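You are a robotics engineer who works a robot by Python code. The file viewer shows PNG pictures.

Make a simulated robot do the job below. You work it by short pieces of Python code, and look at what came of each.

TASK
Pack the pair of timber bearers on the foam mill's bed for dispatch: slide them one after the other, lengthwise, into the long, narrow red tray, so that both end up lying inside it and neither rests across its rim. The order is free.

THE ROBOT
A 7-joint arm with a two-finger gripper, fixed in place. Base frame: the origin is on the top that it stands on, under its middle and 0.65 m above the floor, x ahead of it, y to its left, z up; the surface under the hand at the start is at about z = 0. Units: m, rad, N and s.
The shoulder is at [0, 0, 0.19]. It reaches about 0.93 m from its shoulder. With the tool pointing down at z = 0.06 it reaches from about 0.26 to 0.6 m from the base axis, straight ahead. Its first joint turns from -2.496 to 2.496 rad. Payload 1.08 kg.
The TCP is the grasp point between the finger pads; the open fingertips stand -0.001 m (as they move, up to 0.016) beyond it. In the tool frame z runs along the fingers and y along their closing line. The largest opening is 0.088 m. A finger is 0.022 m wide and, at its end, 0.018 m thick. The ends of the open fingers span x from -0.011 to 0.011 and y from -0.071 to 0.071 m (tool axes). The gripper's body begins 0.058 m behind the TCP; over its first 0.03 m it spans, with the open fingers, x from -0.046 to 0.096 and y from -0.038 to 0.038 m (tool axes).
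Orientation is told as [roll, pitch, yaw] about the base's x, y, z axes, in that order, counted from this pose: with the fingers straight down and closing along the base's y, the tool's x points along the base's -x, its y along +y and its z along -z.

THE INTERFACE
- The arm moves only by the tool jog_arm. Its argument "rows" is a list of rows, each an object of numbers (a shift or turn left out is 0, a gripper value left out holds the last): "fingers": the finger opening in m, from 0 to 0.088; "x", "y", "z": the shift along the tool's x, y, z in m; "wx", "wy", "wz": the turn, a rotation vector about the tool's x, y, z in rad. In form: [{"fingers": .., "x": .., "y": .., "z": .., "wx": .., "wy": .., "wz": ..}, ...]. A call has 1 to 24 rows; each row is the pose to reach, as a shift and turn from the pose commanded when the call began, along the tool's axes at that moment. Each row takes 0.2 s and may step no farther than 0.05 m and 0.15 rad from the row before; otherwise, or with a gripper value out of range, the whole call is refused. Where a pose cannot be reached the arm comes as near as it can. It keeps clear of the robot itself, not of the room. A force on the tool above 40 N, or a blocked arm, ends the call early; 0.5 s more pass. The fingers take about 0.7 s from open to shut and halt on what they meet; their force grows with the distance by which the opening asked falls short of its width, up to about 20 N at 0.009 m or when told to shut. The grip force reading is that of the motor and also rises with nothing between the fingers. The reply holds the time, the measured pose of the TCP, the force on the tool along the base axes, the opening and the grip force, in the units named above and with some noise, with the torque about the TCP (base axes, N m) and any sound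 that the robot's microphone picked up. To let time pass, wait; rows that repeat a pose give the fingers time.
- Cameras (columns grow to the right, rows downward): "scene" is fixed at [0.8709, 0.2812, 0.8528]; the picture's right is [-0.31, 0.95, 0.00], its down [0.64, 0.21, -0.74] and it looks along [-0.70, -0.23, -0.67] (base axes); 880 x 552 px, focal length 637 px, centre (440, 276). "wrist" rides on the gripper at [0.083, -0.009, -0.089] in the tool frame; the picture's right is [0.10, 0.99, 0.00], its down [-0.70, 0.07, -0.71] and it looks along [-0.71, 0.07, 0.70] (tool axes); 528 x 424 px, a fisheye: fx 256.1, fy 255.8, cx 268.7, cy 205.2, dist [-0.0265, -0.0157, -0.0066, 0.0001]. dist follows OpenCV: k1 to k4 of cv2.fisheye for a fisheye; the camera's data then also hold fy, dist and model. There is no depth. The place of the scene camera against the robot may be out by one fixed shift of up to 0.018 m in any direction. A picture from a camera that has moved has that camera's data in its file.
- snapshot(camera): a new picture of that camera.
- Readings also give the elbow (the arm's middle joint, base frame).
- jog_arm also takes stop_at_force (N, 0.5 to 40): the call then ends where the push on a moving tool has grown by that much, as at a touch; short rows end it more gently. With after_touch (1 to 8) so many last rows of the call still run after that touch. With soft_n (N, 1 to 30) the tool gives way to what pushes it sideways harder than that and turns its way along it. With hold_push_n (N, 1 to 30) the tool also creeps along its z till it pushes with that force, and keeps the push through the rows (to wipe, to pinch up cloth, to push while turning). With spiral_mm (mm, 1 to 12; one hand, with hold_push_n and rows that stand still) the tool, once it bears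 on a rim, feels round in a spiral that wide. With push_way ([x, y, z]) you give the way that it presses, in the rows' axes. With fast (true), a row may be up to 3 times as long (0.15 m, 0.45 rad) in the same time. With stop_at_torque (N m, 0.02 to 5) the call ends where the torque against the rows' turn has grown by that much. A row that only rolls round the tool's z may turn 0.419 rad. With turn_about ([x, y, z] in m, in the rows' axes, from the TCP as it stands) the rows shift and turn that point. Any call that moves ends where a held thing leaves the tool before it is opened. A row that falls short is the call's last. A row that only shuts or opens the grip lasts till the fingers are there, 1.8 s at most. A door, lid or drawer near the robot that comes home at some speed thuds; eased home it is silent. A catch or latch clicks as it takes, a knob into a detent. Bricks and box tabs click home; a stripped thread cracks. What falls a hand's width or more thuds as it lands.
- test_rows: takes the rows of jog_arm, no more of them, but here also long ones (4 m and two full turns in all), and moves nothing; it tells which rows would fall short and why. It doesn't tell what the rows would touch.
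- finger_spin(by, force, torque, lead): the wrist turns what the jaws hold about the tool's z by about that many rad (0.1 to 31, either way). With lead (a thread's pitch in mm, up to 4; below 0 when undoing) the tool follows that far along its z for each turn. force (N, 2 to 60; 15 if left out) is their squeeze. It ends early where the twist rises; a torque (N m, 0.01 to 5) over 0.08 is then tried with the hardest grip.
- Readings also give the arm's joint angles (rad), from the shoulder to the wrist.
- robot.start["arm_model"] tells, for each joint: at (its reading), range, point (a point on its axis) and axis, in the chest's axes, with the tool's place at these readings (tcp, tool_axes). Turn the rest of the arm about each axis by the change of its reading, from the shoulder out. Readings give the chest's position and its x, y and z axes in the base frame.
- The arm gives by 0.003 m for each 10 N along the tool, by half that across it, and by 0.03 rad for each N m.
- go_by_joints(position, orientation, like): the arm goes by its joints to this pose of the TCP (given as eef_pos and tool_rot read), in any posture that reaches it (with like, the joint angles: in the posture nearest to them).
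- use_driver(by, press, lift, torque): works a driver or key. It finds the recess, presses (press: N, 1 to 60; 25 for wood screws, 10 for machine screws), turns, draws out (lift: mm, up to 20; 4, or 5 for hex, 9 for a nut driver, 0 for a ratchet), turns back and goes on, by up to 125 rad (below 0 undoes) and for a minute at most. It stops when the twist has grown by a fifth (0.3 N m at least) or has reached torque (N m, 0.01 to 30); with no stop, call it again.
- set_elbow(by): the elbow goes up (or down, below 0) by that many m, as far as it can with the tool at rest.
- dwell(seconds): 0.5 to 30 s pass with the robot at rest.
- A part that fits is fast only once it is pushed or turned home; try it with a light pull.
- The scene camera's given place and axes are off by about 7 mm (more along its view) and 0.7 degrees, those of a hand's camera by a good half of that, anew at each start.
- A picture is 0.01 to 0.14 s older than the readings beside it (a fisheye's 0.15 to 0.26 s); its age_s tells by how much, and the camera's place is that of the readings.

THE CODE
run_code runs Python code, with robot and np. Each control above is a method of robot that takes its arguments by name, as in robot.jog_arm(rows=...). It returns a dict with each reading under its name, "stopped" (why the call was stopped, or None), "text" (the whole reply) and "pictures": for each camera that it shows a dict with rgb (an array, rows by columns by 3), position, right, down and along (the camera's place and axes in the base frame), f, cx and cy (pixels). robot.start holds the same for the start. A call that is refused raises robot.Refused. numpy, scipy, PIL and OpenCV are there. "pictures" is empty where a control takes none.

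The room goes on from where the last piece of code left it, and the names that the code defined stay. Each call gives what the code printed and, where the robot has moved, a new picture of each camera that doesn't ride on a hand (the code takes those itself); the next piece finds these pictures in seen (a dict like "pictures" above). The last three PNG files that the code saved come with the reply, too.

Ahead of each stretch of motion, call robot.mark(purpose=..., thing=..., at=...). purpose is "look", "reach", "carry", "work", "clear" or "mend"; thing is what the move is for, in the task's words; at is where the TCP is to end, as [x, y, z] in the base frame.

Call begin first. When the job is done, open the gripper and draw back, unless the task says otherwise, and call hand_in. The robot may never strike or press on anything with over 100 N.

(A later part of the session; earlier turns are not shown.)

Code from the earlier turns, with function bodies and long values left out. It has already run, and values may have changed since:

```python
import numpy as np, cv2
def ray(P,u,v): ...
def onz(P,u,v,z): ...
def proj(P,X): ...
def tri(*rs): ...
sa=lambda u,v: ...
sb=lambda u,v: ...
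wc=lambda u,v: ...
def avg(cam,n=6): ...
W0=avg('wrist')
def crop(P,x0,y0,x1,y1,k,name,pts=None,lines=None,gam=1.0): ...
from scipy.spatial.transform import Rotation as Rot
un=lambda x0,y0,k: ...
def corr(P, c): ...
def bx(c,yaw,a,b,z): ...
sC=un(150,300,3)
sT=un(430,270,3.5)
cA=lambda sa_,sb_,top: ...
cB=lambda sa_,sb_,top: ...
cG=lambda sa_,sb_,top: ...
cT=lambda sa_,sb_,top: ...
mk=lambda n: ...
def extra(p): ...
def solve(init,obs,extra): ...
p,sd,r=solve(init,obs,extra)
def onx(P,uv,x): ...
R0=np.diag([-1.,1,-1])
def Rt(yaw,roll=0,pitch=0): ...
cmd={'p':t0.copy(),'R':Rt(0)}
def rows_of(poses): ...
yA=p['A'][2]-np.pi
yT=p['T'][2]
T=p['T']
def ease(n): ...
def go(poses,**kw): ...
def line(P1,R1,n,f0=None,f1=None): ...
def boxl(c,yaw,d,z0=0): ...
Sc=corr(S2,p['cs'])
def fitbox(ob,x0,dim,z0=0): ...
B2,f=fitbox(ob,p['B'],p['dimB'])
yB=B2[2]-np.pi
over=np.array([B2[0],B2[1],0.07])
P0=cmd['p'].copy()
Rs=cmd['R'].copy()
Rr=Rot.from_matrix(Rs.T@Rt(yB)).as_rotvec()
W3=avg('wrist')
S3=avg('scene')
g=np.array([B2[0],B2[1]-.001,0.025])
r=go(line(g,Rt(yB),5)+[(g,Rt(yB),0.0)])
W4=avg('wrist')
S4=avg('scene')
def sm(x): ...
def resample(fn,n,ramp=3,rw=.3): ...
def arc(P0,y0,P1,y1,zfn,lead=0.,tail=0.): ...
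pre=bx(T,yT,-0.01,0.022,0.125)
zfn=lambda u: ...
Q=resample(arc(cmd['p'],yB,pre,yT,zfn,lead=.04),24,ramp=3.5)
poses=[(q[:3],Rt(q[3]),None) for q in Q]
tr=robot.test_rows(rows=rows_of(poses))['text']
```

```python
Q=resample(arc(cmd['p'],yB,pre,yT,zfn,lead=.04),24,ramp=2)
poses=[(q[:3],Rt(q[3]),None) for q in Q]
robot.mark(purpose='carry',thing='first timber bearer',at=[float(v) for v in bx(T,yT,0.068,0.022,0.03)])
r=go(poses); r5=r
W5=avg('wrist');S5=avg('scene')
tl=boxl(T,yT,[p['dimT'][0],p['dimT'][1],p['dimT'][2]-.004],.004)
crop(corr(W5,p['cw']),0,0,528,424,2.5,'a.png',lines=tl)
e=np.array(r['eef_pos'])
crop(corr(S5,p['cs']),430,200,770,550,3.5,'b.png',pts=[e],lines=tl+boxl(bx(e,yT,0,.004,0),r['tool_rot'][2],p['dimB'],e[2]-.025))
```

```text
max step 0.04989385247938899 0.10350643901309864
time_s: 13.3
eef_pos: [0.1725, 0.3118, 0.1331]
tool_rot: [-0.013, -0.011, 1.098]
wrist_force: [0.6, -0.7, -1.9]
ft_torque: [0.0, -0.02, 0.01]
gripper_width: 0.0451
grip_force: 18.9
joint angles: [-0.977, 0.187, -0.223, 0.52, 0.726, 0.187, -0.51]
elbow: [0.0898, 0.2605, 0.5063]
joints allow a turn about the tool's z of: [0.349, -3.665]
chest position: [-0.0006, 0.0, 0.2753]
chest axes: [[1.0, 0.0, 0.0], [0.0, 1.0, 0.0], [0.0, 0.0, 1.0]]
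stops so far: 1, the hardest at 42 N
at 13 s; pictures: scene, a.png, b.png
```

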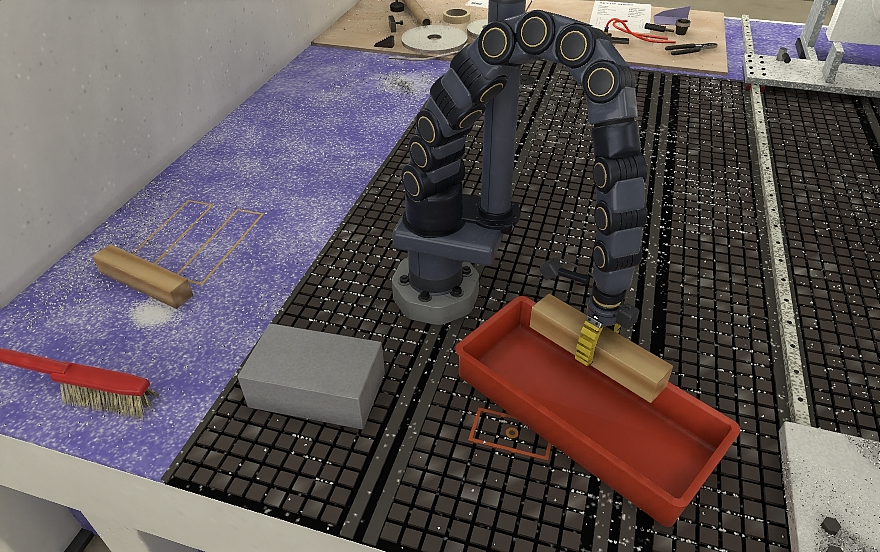

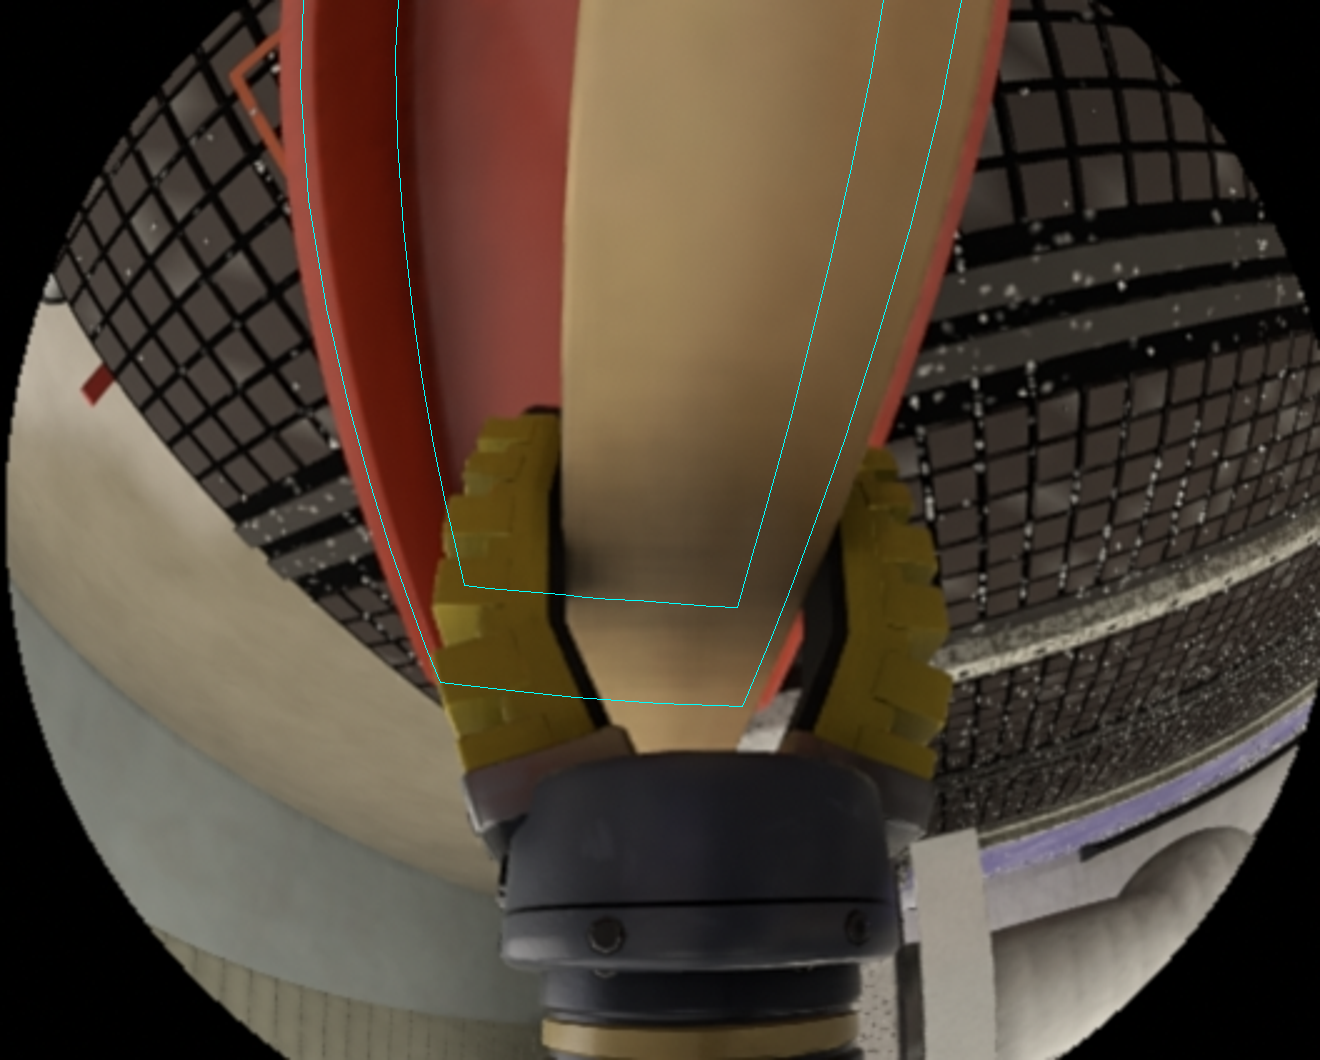

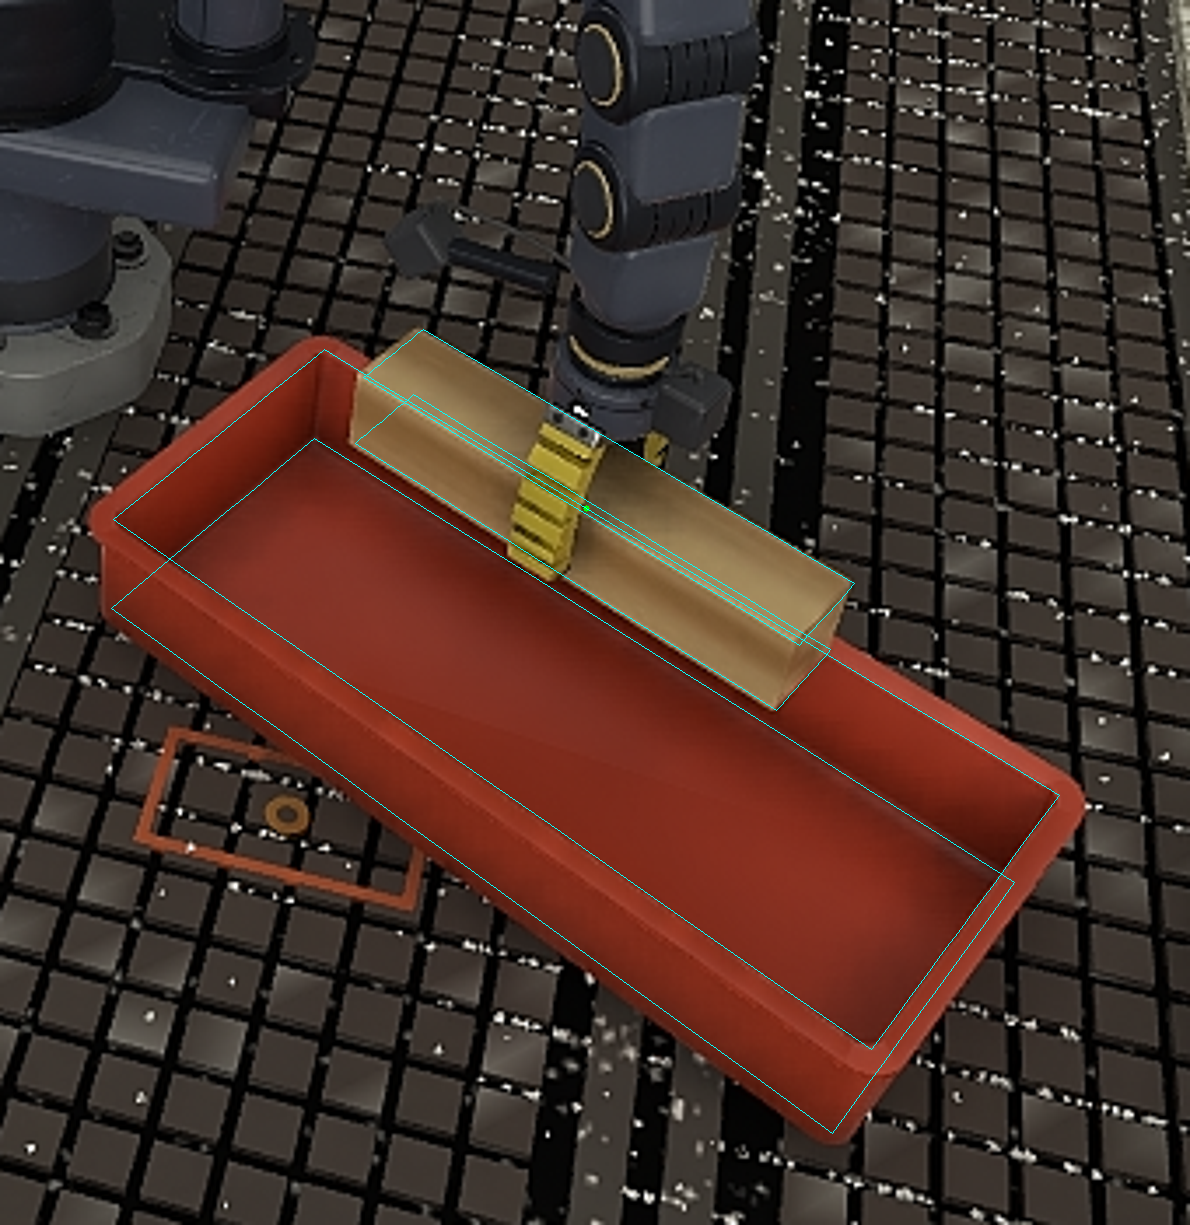

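```python
def camM(P): return np.stack([P['right'],P['down'],P['along']],1)
e0=robot.start['tool_rot']; Rs0=Rt(e0[2],e0[0],e0[1])
Mtc=Rs0.T@camM(W0); ptc=Rs0.T@(W0['position']-np.array(robot.start['eef_pos']))
def pose_from(P):
    R=camM(P)@Mtc.T; return P['position']-R@ptc, Rot.from_matrix(R@R0.T).as_euler('xyz')
W6=avg('wrist');print(pose_from(W5),pose_from(W6),cmd['p'])
def tc(X):
    d=np.array(X)[:2]-T[:2]; return np.array([d@[np.cos(yT),np.sin(yT)],d@[-np.sin(yT),np.cos(yT)],X[2]])
w25=un(0,0,2.5);C=corr(W5,p['cw'])
for z in (.062,.0685,.075):
  print(z)
  for n,uv in [('Lin',(313,10)),('Lin',(345,370)),('Lout',(280,10)),('Lout',(320,370)),('Rout',(1010,10)),('Rout',(888,440))]:
    print(n,tc(onz(C,*w25(*uv),z)))
print('floor',tc(onz(C,*w25(413,80),.004)),tc(onz(C,*w25(440,420),.004)))
print('mark',onz(C,*w25(236,77),0),onz(Sc,*sC(1193,474),0))
crop(corr(W6,p['cw']),0,0,528,424,2.5,'a.png',lines=tl,gam=.7)
```

```text
(array([0.1695, 0.3116, 0.1338]), array([-0.0111, -0.0098,  1.0977])) (array([0.1695, 0.3116, 0.1338]), array([-0.0111, -0.0098,  1.0977])) [0.1742 0.3136 0.125 ]
0.062
Lin [-0.1099 -0.0789  0.062 ]
Lin [ 0.0087 -0.0809  0.062 ]
Lout [-0.1135 -0.0904  0.062 ]
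Lout [ 0.0088 -0.0908  0.062 ]
Rout [-0.1239  0.0957  0.062 ]
Rout [0.0207 0.0969 0.062 ]
0.0685
Lin [-0.1094 -0.075   0.0685]
Lin [ 0.0044 -0.0769  0.0685]
Lout [-0.1129 -0.0861  0.0685]
Lout [ 0.0044 -0.0864  0.0685]
Rout [-0.1229  0.0924  0.0685]
Rout [0.0158 0.0936 0.0685]
0.075
Lin [-0.1089 -0.0711  0.075 ]
Lin [-0.     -0.0729  0.075 ]
Lout [-0.1123 -0.0817  0.075 ]
Lout [-0.    -0.082  0.075]
Rout [-0.1218  0.0892  0.075 ]
Rout [0.0109 0.0903 0.075 ]
floor [-0.0764 -0.0721  0.004 ] [ 0.0739 -0.0736  0.004 ]
mark [0.294  0.1587 0.    ] [0.2991 0.2728 0.    ]
at 13 s; pictures: a.png
```

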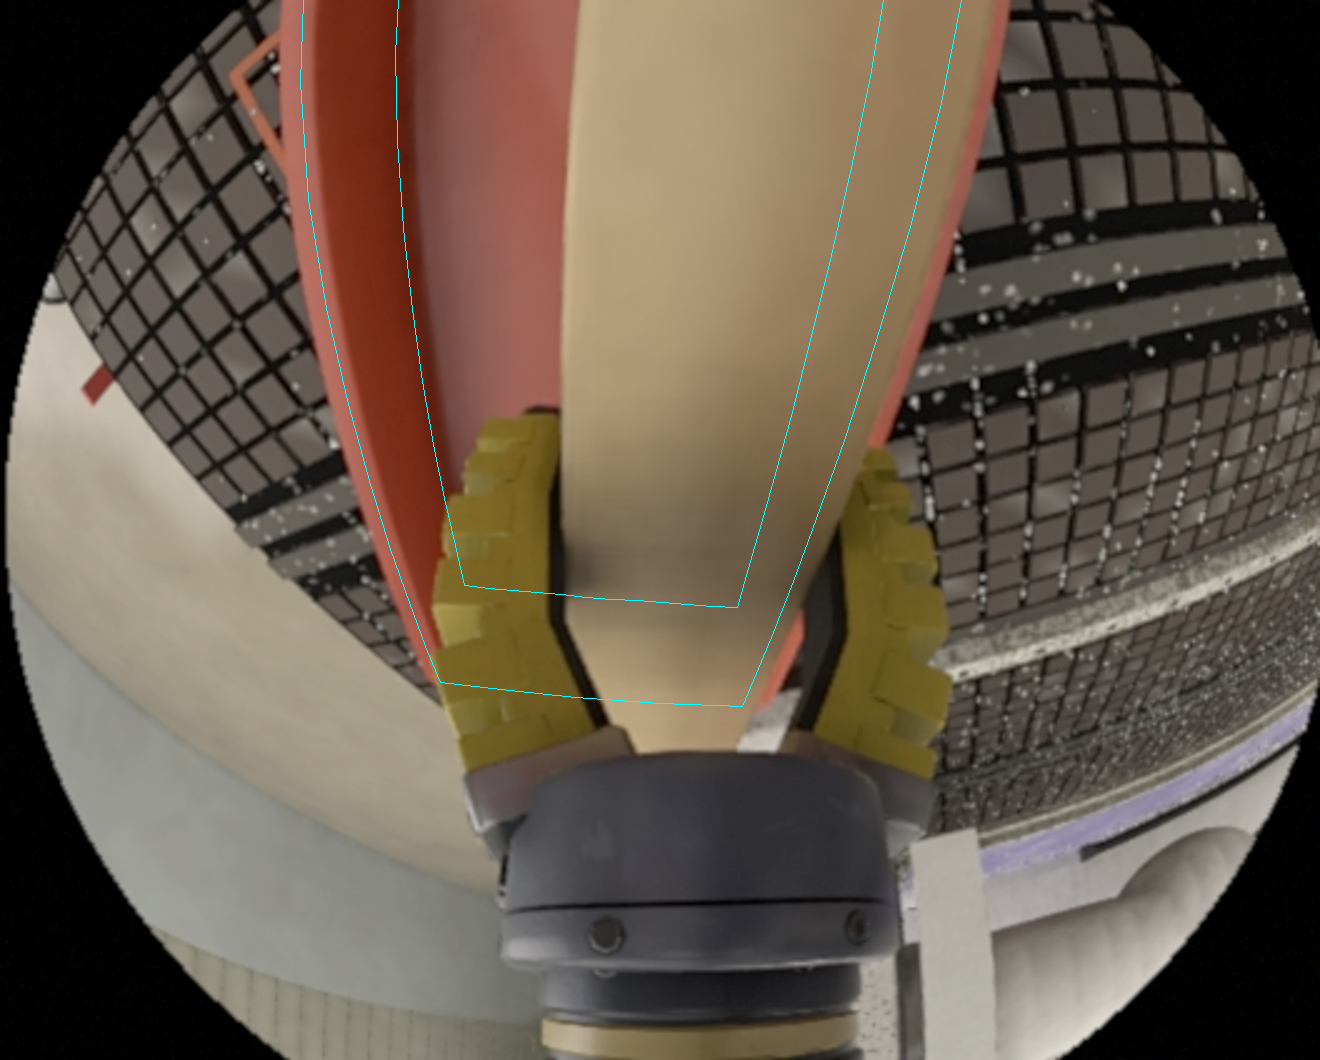

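```python
cmd['p']=np.array([0.1715,0.3118,0.1334]); cmd['R']=Rt(1.099,-0.012,-0.009)
def glide(pts,R1):
    Rr=Rot.from_matrix(cmd['R'].T@R1).as_rotvec(); n=len(pts)
    return [(bx(T,yT,*q),cmd['R']@Rot.from_rotvec(min(1,(i+1)/3)*Rr).as_matrix(),None) for i,q in enumerate(pts)]
a0,b0,z0=tc(cmd['p']);print(a0,b0,z0)
Rp=Rt(yT,0.004,-0.004)
robot.mark(purpose='carry',thing='first timber bearer',at=[float(v) for v in bx(T,yT,0.07,0.022,0.03)])
r=go(glide([(a0+s*(0.068-a0),b0+s*(.022-b0),z0+s*(.038-z0)) for s in ease(8)],Rp))
print(tc(r['eef_pos']))
if r['stopped'] is None:
    r=go(line(bx(T,yT,0.071,0.022,0.023),Rp,5),stop_at_force=3)
    print(tc(r['eef_pos']))
W7=avg('wrist',2);S7=avg('scene',3)
crop(corr(W7,p['cw']),0,0,528,424,2.,'a.png',lines=tl,gam=.7)
crop(corr(S7,p['cs']),430,250,770,550,3.5,'b.png')
```

```text
-0.012852443457148694 0.023618575742090475 0.1334
time_s: 15.3
eef_pos: [0.2114, 0.3824, 0.0377]
tool_rot: [0.007, -0.007, 1.107]
wrist_force: [0.1, -1.1, -3.2]
ft_torque: [0.01, -0.01, 0.02]
gripper_width: 0.0451
grip_force: 19.0
joint angles: [-0.745, 0.337, -0.342, 0.375, 0.635, 0.204, -0.295]
elbow: [0.1463, 0.3096, 0.4069]
joints allow a turn about the tool's z of: [3.316, -2.967]
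chest position: [-0.0006, 0.0, 0.2753]
chest axes: [[1.0, 0.0, 0.0], [0.0, 1.0, 0.0], [0.0, 0.0, 1.0]]
stops so far: 1, the hardest at 42 N
[0.0681 0.0197 0.0377]
time_s: 16.6
eef_pos: [0.2118, 0.3858, 0.0305]
tool_rot: [0.007, -0.007, 1.107]
wrist_force: [0.3, -0.9, -1.1]
ft_torque: [-0.01, -0.01, 0.01]
gripper_width: 0.0447
grip_force: 18.5
joint angles: [-0.733, 0.346, -0.351, 0.368, 0.623, 0.202, -0.272]
elbow: [0.1464, 0.312, 0.403]
joints allow a turn about the tool's z of: [3.142, -2.967]
chest position: [-0.0006, 0.0, 0.2753]
chest axes: [[1.0, 0.0, 0.0], [0.0, 1.0, 0.0], [0.0, 0.0, 1.0]]
stops so far: 1, the hardest at 42 N
stopped in row 4: the force on the tool changed by as much as was asked; the commanded pose now lies on the row's line, as far along as the tool got
[0.0714 0.0209 0.0305]
at 17 s; pictures: scene, a.png, b.png
```

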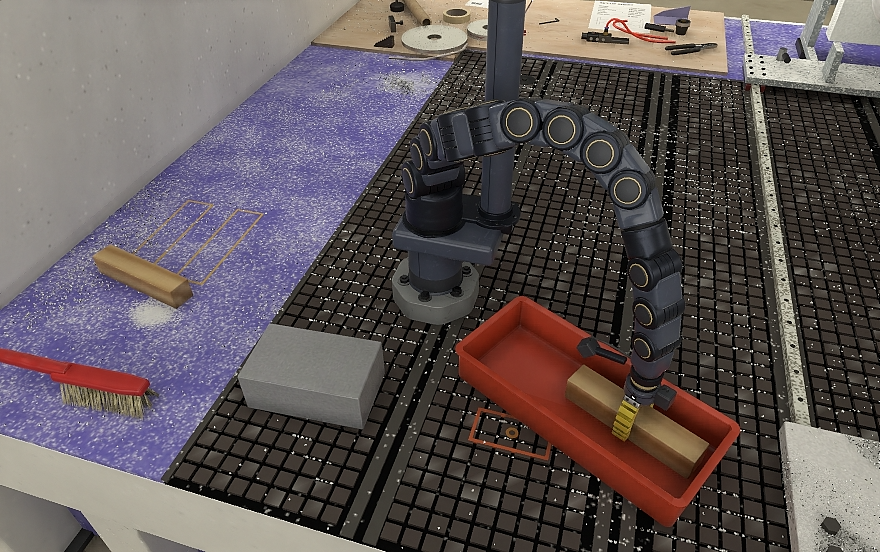

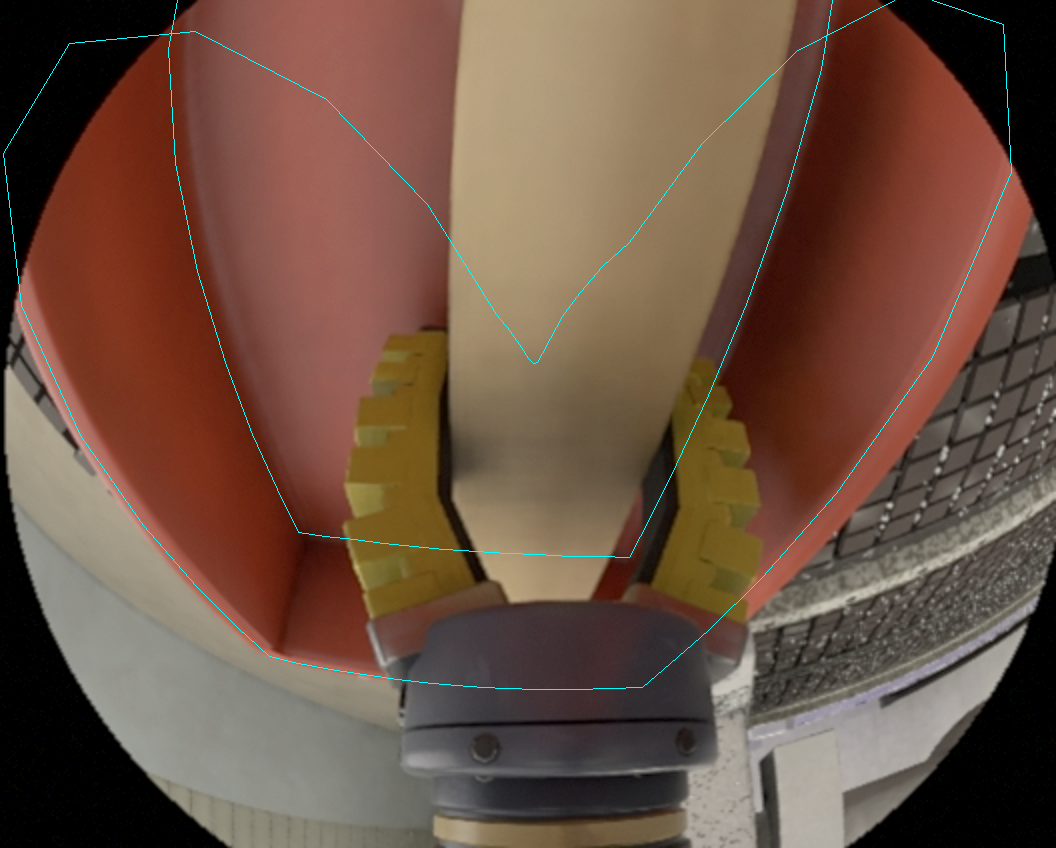

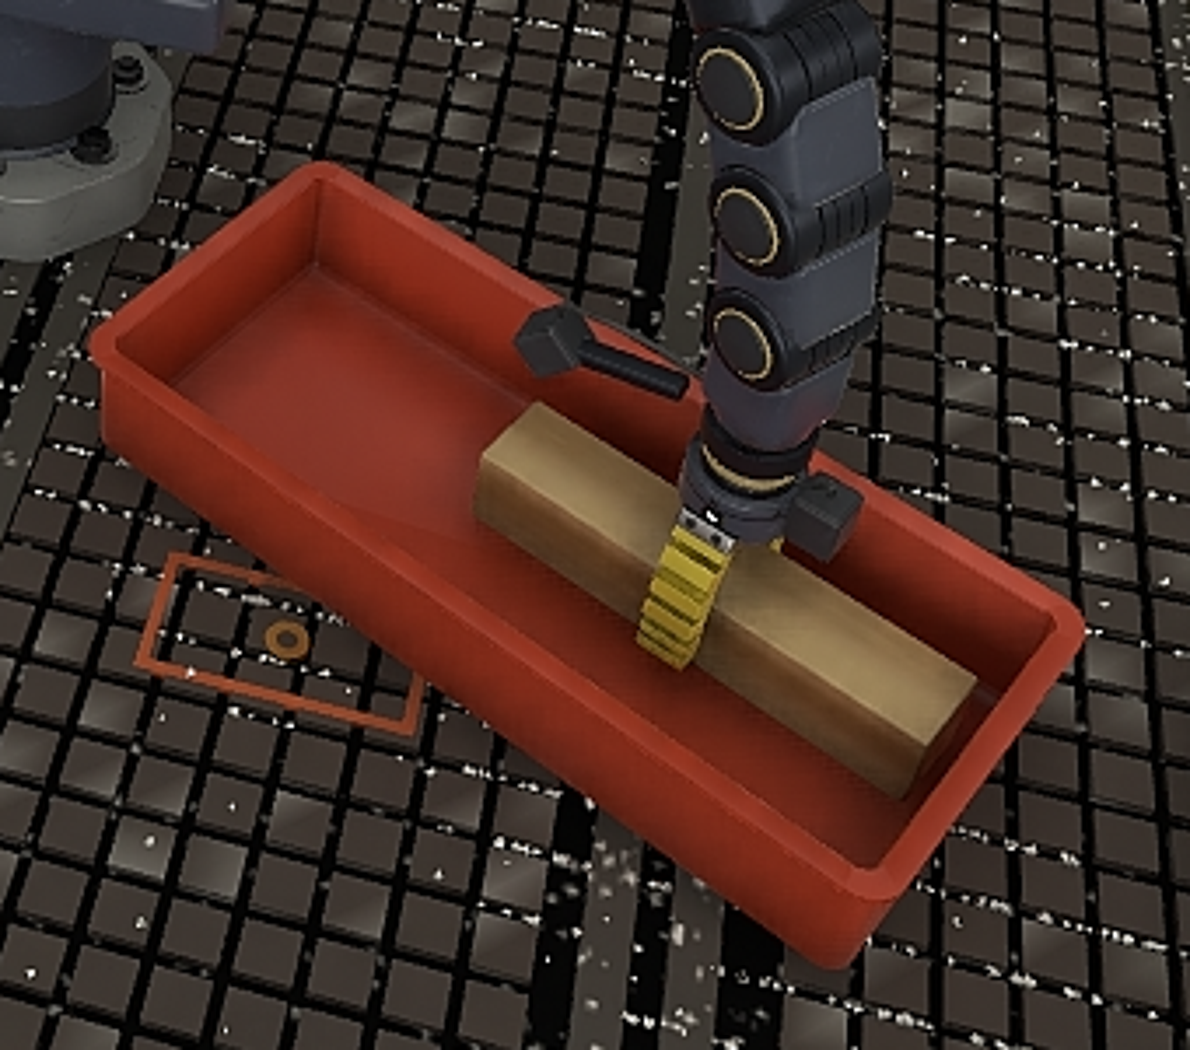

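```python
P0=cmd['p'].copy();Rc=cmd['R'].copy()
up=P0+[0.008,-0.006,0.085]
robot.mark(purpose='clear',thing='first timber bearer',at=[float(v) for v in up])
r=go([(P0,Rc,0.058),(P0+[0,0,.01],Rc,None),(P0+[0,0,.033],Rc,None),(P0+[.002,-.001,.062],Rc,None),(up,Rc,None)])
S8=avg('scene',3)
crop(corr(S8,p['cs']),430,250,770,550,3.,'b.png')
A=p['A']; overA=np.array([A[0],A[1],0.085])
def bez(Ps,u):
    Ps=[np.array(q,float) for q in Ps]
    while len(Ps)>1: Ps=[a+(b-a)*u for a,b in zip(Ps[:-1],Ps[1:])]
    return Ps[0]
y0=r['tool_rot'][2]
fn=lambda u:np.r_[bez([up,[.41,.2,.17],[.43,-.3,.2],overA],u),y0+u*(yA-y0)]
Q=resample(fn,24,ramp=2,rw=.34);print(Q)
poses=[(q[:3],Rt(q[3]),0.078 if i>3 else None) for i,q in enumerate(Q)]
tr=robot.test_rows(rows=rows_of(poses))['text'];print(tr)
```

```text
time_s: 18.3
eef_pos: [0.2202, 0.381, 0.1151]
tool_rot: [0.007, -0.007, 1.107]
wrist_force: [-0.6, -0.2, 0.3]
ft_torque: [0.06, 0.02, 0.0]
gripper_width: 0.0599
grip_force: 3.1
joint angles: [-0.754, 0.267, -0.321, 0.382, 0.628, 0.267, -0.325]
elbow: [0.1343, 0.2933, 0.4695]
joints allow a turn about the tool's z of: [3.316, -3.142]
chest position: [-0.0006, 0.0, 0.2753]
chest axes: [[1.0, 0.0, 0.0], [0.0, 1.0, 0.0], [0.0, 0.0, 1.0]]
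stops so far: 1, the hardest at 42 N
max step 0.04887077344619934 0.14376147050581511
[[ 0.2268  0.373   0.1175  1.0711]
 [ 0.2469  0.3507  0.1234  0.9632]
 [ 0.2713  0.3172  0.1309  0.8195]
 [ 0.2931  0.2799  0.1378  0.6757]
 [ 0.3119  0.239   0.1441  0.532 ]
 [ 0.3279  0.195   0.1497  0.3882]
 [ 0.3408  0.1484  0.1545  0.2447]
 [ 0.3504  0.1007  0.1583  0.1044]
 [ 0.3567  0.0523  0.1611 -0.0326]
 [ 0.36    0.0036  0.163  -0.1669]
 [ 0.3603 -0.0453  0.1638 -0.2989]
 [ 0.3577 -0.0941  0.1636 -0.4291]
 [ 0.3522 -0.1426  0.1623 -0.5578]
 [ 0.3438 -0.1907  0.1599 -0.6854]
 [ 0.3325 -0.2382  0.1564 -0.8119]
 [ 0.3183 -0.2847  0.1518 -0.9375]
 [ 0.3012 -0.3301  0.146  -1.0623]
 [ 0.2811 -0.3741  0.1389 -1.1862]
 [ 0.2582 -0.4164  0.1306 -1.309 ]
 [ 0.2324 -0.4568  0.121  -1.4308]
 [ 0.2038 -0.4949  0.1102 -1.551 ]
 [ 0.1726 -0.5306  0.0982 -1.6695]
 [ 0.1476 -0.5555  0.0884 -1.757 ]
 [ 0.139  -0.5635  0.085  -1.7859]]
every row is in reach
at 18 s; pictures: scene, b.png
```

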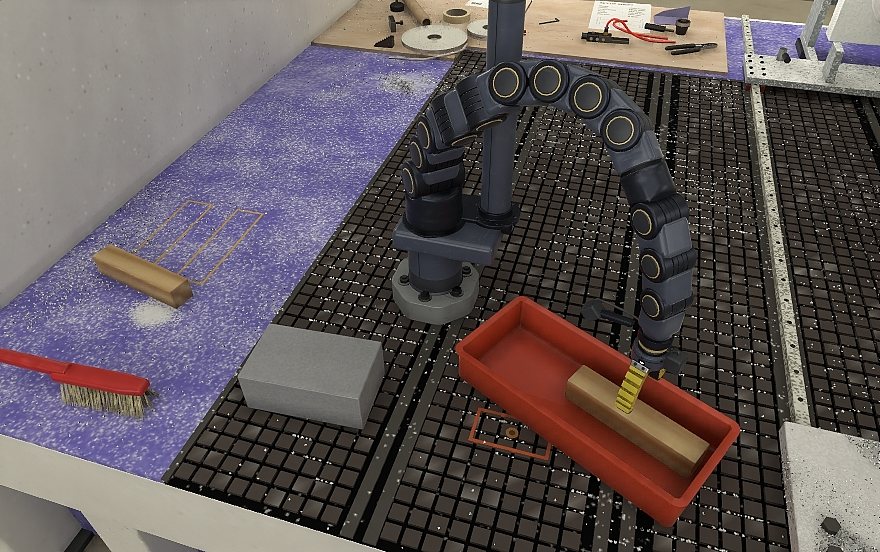

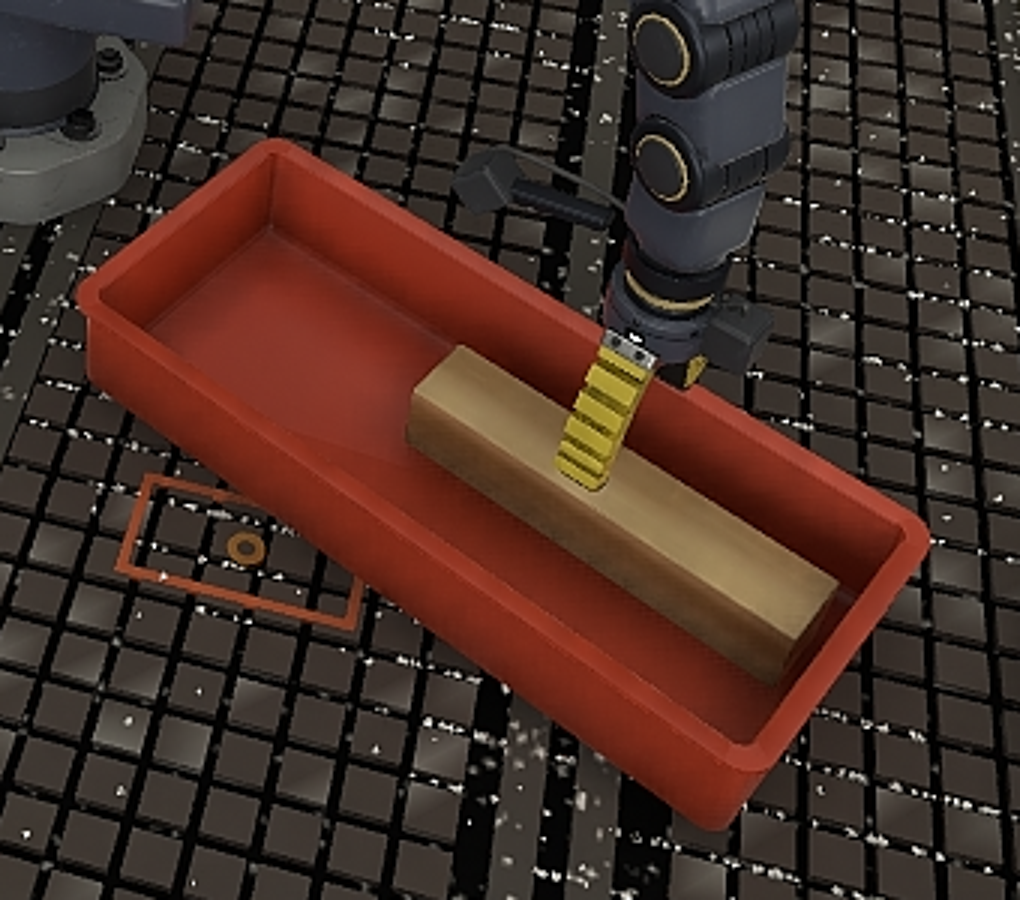

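```python
robot.mark(purpose='reach',thing='second timber bearer',at=[float(A[0]),float(A[1]),0.025])
r=go(poses)
W9=avg('wrist',2);S9=avg('scene',3)
print(pose_from(W9))
crop(corr(W9,p['cw']),0,0,528,424,2.,'a.png',lines=boxl(A,A[2],p['dimA']))
crop(corr(S9,p['cs']),40,130,300,320,4,'b.png',lines=boxl(A,A[2],p['dimA']),pts=[r['eef_pos']])
crop(corr(S9,p['cs']),430,270,770,550,3.5,'c.png')
```

```text
time_s: 23.5
eef_pos: [0.14, -0.5619, 0.0842]
tool_rot: [0.003, 0.005, -1.782]
wrist_force: [0.4, -0.5, 1.0]
ft_torque: [0.02, 0.0, 0.0]
gripper_width: 0.0787
grip_force: 0.7
joint angles: [1.37, 0.478, -0.03, 0.091, 0.012, 0.447, 0.468]
elbow: [0.0931, -0.3955, 0.3705]
joints allow a turn about the tool's z of: [2.618, -3.491]
chest position: [-0.0006, 0.0, 0.2753]
chest axes: [[1.0, 0.0, 0.0], [0.0, 1.0, 0.0], [0.0, 0.0, 1.0]]
stops so far: 1, the hardest at 42 N
(array([ 0.1417, -0.562 ,  0.0868]), array([ 0.0026,  0.0069, -1.7818]))
at 24 s; pictures: scene, a.png, b.png, c.png
```

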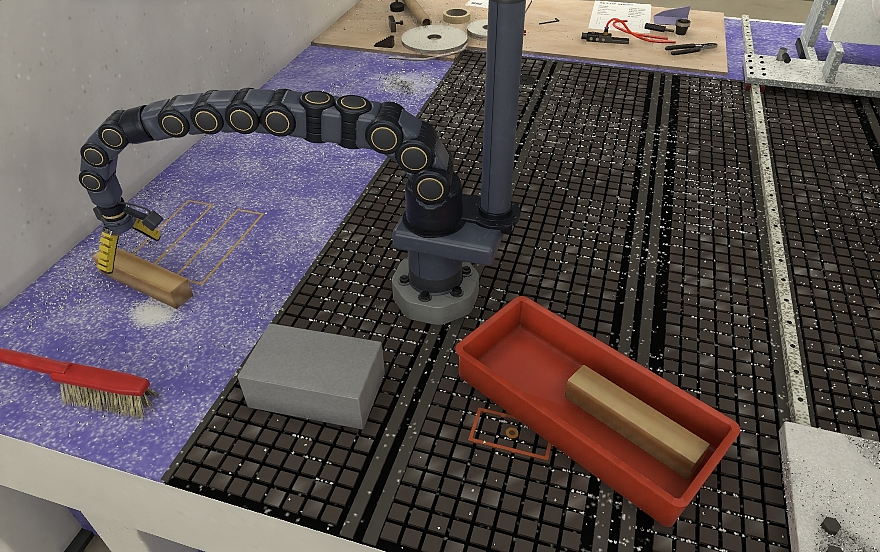

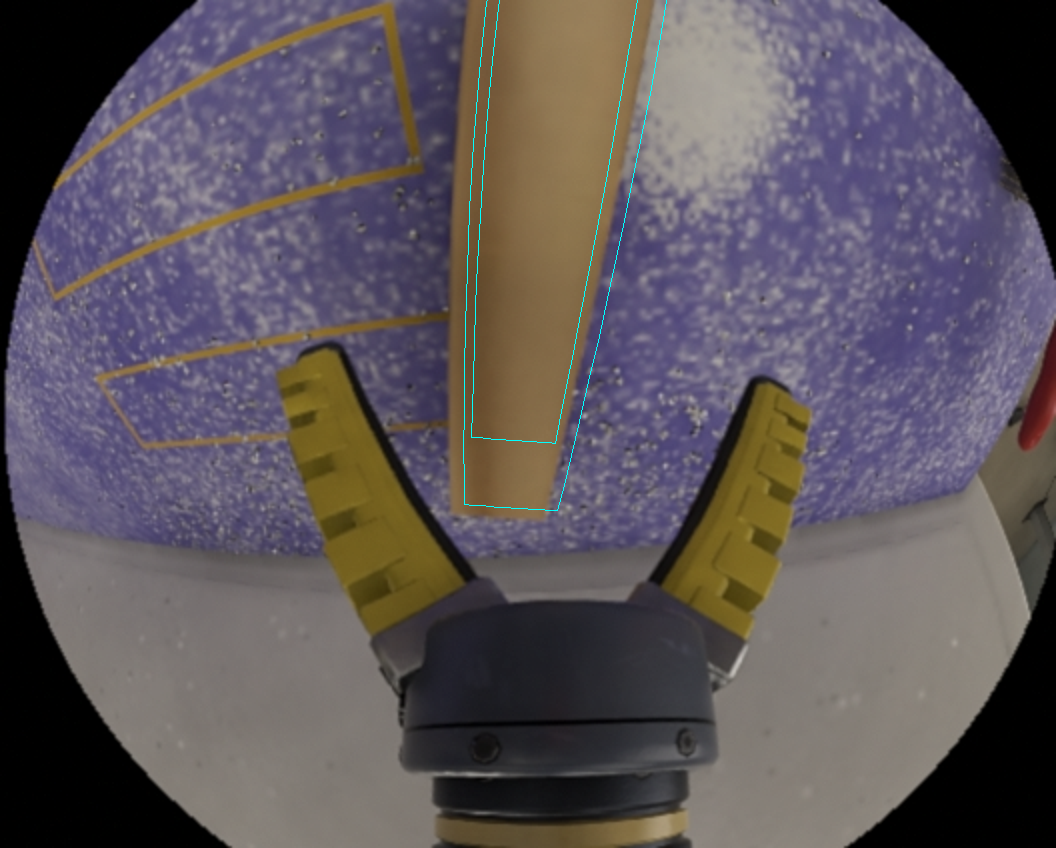

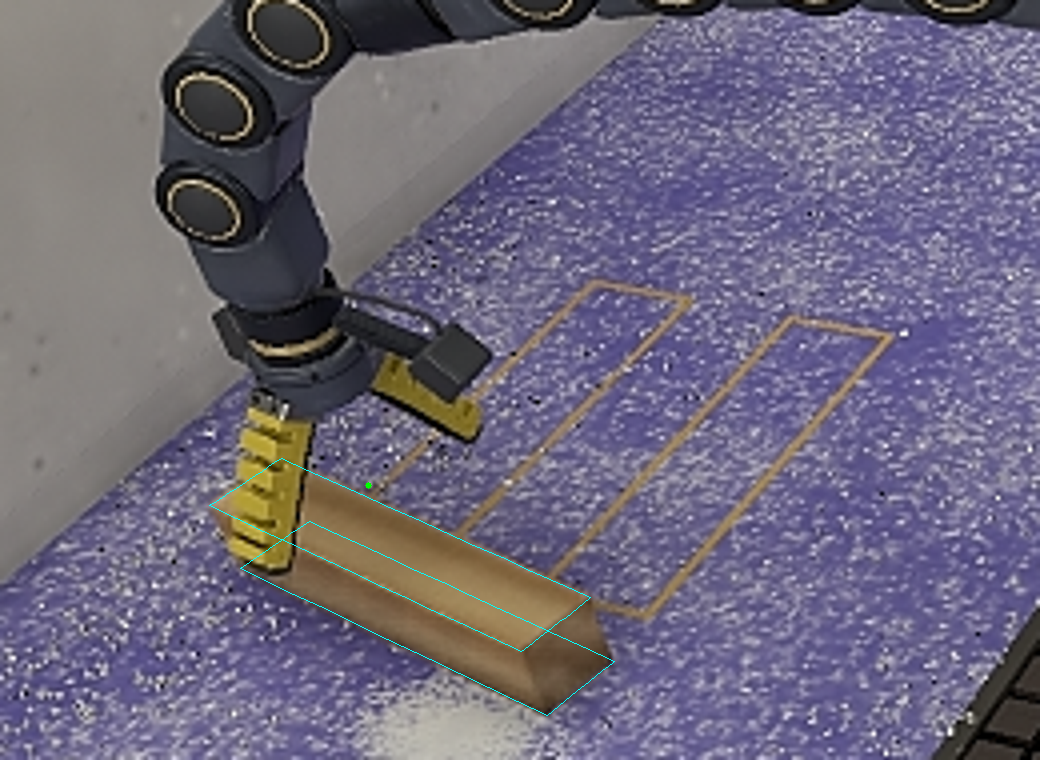

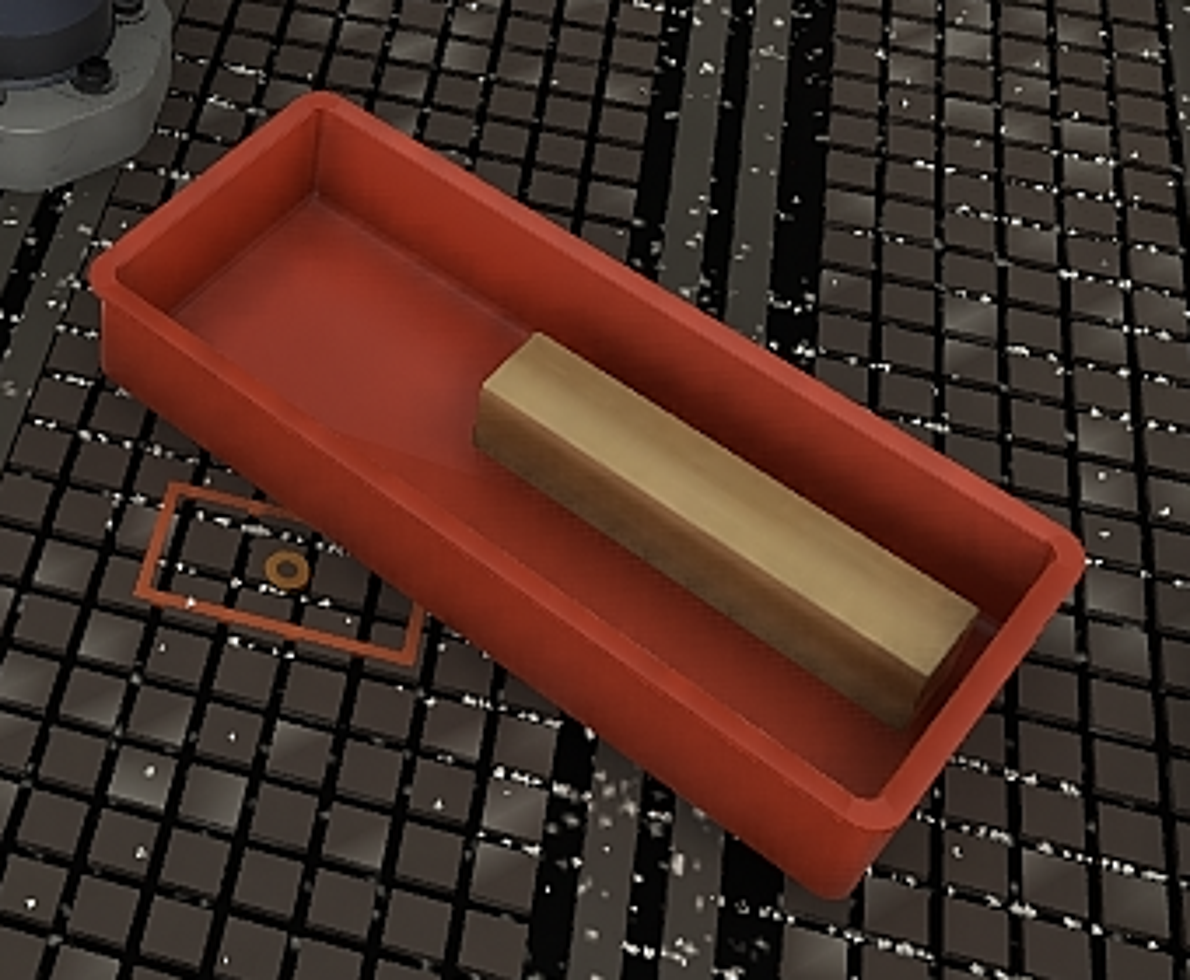

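```python
g=np.array([A[0]-.003,A[1]+.001,0.026])
robot.mark(purpose='reach',thing='second timber bearer',at=[float(v) for v in g])
r=go(line(g,Rt(yA),6)+[(g,Rt(yA),0.0)]); rA=r
W10=avg('wrist',2);S10=avg('scene',3)
print(pose_from(W10))
crop(corr(W10,p['cw']),0,0,528,424,2.5,'a.png',lines=boxl(A,A[2],p['dimA']))
crop(corr(S10,p['cs']),40,130,300,320,4,'b.png',lines=boxl(A,A[2],p['dimA']),pts=[r['eef_pos']])
ob=[(Sc,(-1,1,1),sT(539,333)),(Sc,(-1,-1,1),sT(481,386)),(Sc,(-1,-1,0),sT(474,444)),(Sc,(1,1,1),sT(978,610)),(Sc,(1,-1,1),sT(928,678))]
B3,f=fitbox(ob,[.21,.385,yT],p['dimB'],.005);print(B3,f,tc(B3))
```

```text
time_s: 26.1
eef_pos: [0.1378, -0.5614, 0.0268]
tool_rot: [-0.002, 0.005, -1.787]
wrist_force: [0.3, 0.4, 0.0]
ft_torque: [-0.11, 0.05, -0.02]
gripper_width: 0.0445
grip_force: 19.1
joint angles: [1.412, 0.525, -0.056, 0.075, 0.0, 0.422, 0.487]
elbow: [0.0907, -0.4008, 0.3257]
joints allow a turn about the tool's z of: [2.618, -3.491]
chest position: [-0.0006, 0.0, 0.2753]
chest axes: [[1.0, 0.0, 0.0], [0.0, 1.0, 0.0], [0.0, 0.0, 1.0]]
stops so far: 1, the hardest at 42 N
(array([ 0.1388, -0.5629,  0.028 ]), array([-0.0011,  0.0064, -1.7863]))
[0.2099 0.3875 1.1071] [-0.0194  0.1948  0.9889  0.3015 -0.2702  0.1313 -0.321  -0.0698 -0.3141
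 -0.3135] [0.072  0.0234 1.1071]
at 26 s; pictures: scene, a.png, b.png
```

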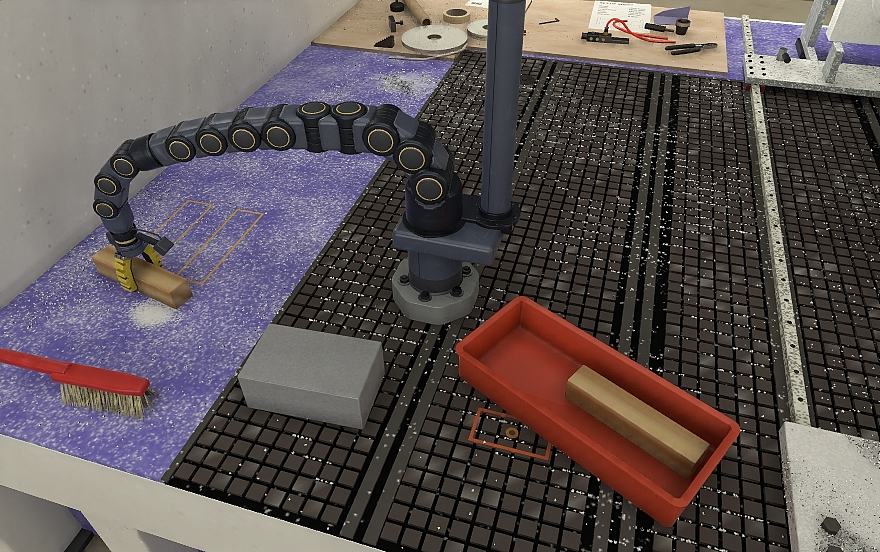

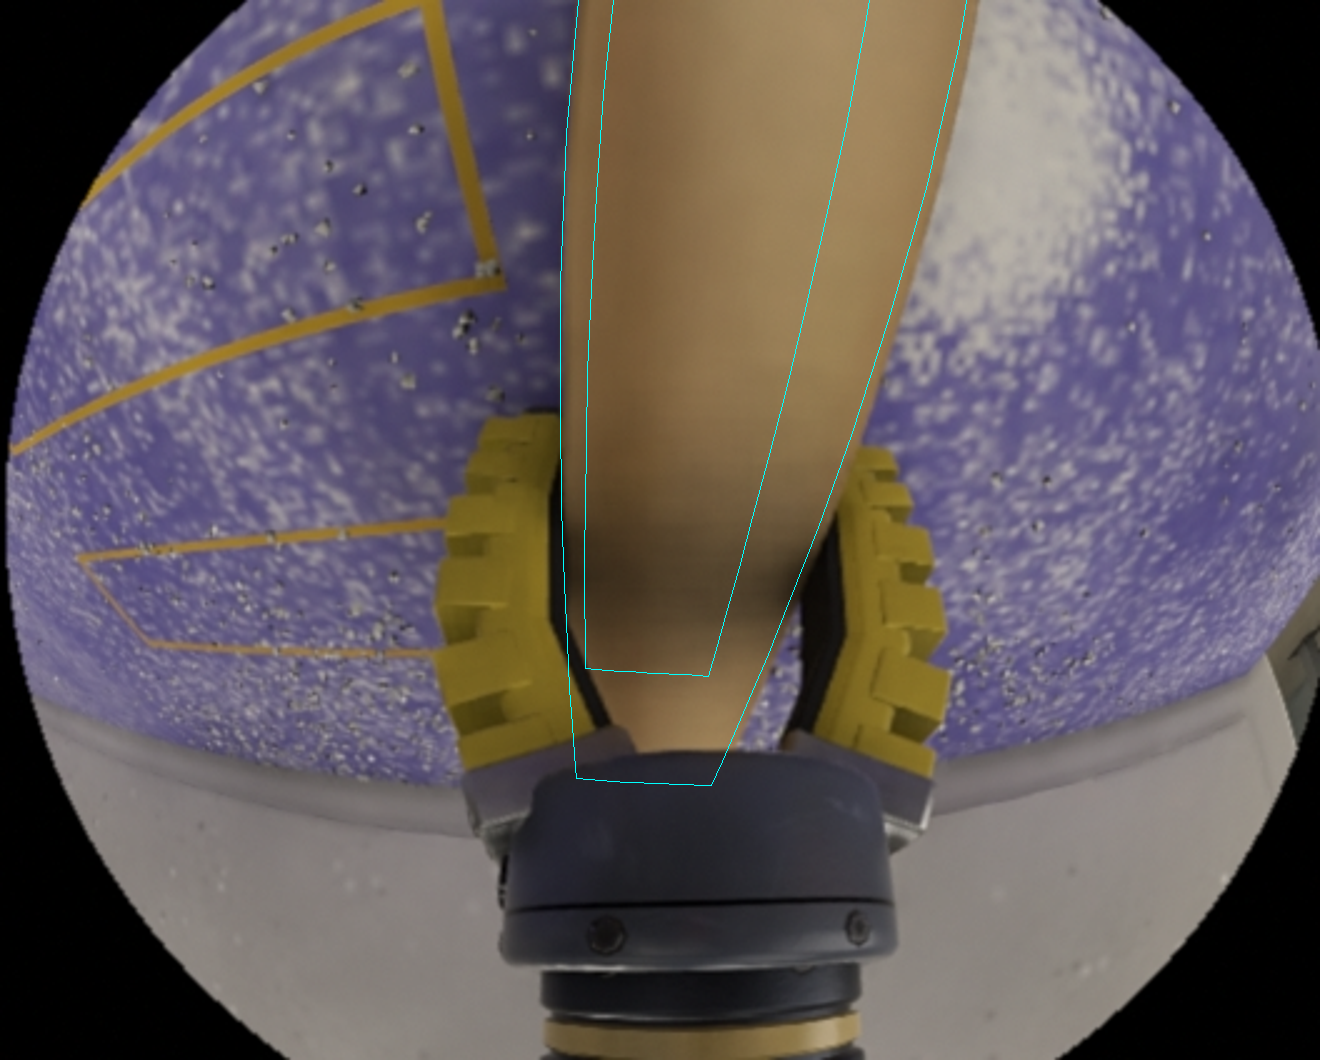

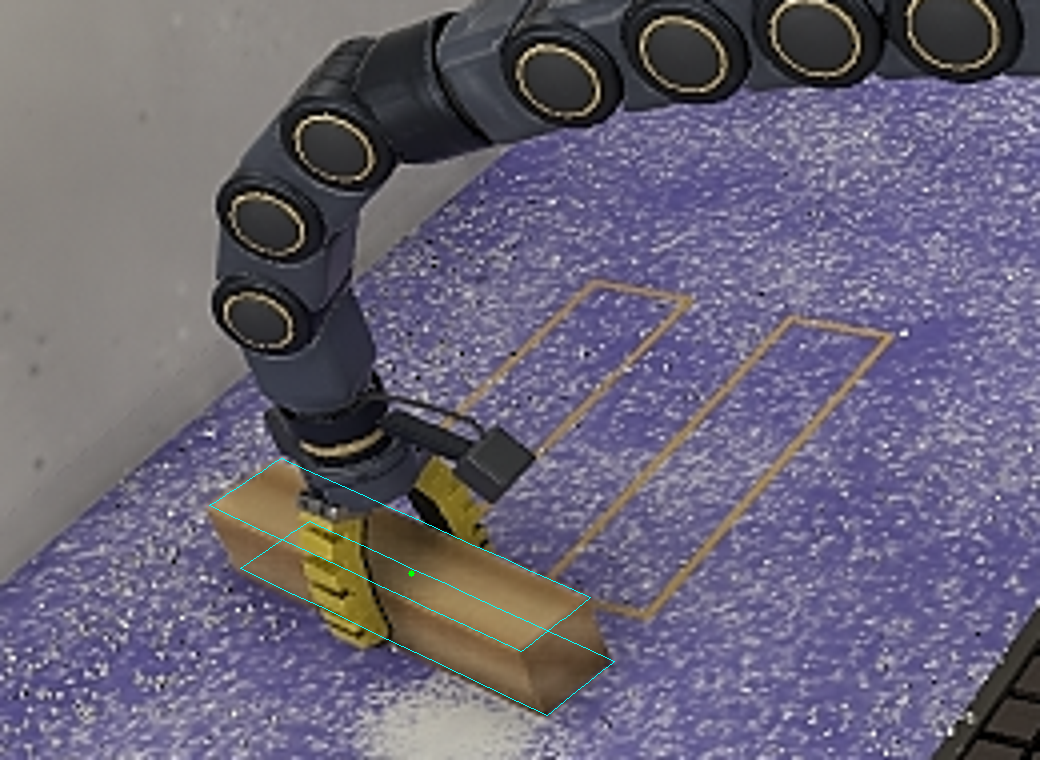

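```python
pre=bx(T,yT,-0.02,-0.029,0.125); y1=yT-0.015
P0=cmd['p'].copy()
def fn(u):
    s=sm((u-.04)/.96)
    xy=bez([P0[:2],[.40,-.33],[.44,.13],pre[:2]],s)
    z=P0[2]+(0.16-P0[2])*np.sin(np.pi/2*min(1,u/.38))-0.035*sm((u-.75)/.25)
    return np.r_[xy,z,yA+s*(y1-yA)]
Q=resample(fn,24,ramp=2,rw=.335);print(Q)
poses=[(q[:3],Rt(q[3]),None) for q in Q]
tr=robot.test_rows(rows=rows_of(poses))['text'];print(tr)
if 'every row' in tr:
    robot.mark(purpose='carry',thing='second timber bearer',at=[float(v) for v in bx(T,yT,-0.07,-0.029,0.032)])
    r=go(poses); print(tc(r['eef_pos']))
    W11=avg('wrist',2);S11=avg('scene',3); print(tc(pose_from(W11)[0]))
    e=np.array(r['eef_pos'])
    crop(corr(W11,p['cw']),0,0,528,424,2.5,'a.png',lines=tl+boxl(B3,B3[2],p['dimB'],.005))
    crop(corr(S11,p['cs']),430,200,770,550,3.5,'b.png',pts=[e],lines=tl[1:]+boxl(bx(e,yT,0,.002,0),r['tool_rot'][2],p['dimA'],e[2]-.027))
```

```text
max step 0.04825019891669894 0.14405730788061177
[[ 0.136  -0.5625  0.0381 -1.7859]
 [ 0.1413 -0.5577  0.0729 -1.7663]
 [ 0.1663 -0.5338  0.1061 -1.6721]
 [ 0.1955 -0.502   0.1274 -1.5539]
 [ 0.2242 -0.466   0.1416 -1.4276]
 [ 0.2509 -0.427   0.1511 -1.2976]
 [ 0.2751 -0.3857  0.1569 -1.1657]
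 [ 0.2966 -0.3426  0.1596 -1.0327]
 [ 0.3152 -0.298   0.16   -0.8987]
 [ 0.3308 -0.2524  0.16   -0.7638]
 [ 0.3433 -0.2058  0.16   -0.6276]
 [ 0.3527 -0.1585  0.16   -0.4897]
 [ 0.3589 -0.1106  0.16   -0.3497]
 [ 0.3615 -0.0624  0.16   -0.2071]
 [ 0.3605 -0.0148  0.16   -0.063 ]
 [ 0.3558  0.0315  0.16    0.081 ]
 [ 0.3473  0.0759  0.16    0.2251]
 [ 0.335   0.1181  0.16    0.3691]
 [ 0.3188  0.1577  0.16    0.5132]
 [ 0.2988  0.1943  0.1596  0.6573]
 [ 0.2749  0.2274  0.1546  0.8013]
 [ 0.2471  0.2567  0.1436  0.9454]
 [ 0.2236  0.2759  0.1306  1.0534]
 [ 0.2153  0.2818  0.125   1.0894]]
every row is in reach
time_s: 31.3
eef_pos: [0.2177, 0.2805, 0.1248]
tool_rot: [0.005, 0.001, 1.086]
wrist_force: [-0.2, -0.1, -2.7]
ft_torque: [-0.01, -0.06, 0.03]
gripper_width: 0.0445
grip_force: 19.0
joint angles: [-0.845, 0.201, -0.143, 0.518, 0.517, 0.168, -0.538]
elbow: [0.1508, 0.2411, 0.5058]
joints allow a turn about the tool's z of: [2.967, -3.491]
chest position: [-0.0006, 0.0, 0.2753]
chest axes: [[1.0, 0.0, 0.0], [0.0, 1.0, 0.0], [0.0, 0.0, 1.0]]
stops so far: 1, the hardest at 42 N
[-0.02   -0.0317  0.1248]
[-0.0191 -0.0278  0.1248]
at 31 s; pictures: scene, a.png, b.png
```

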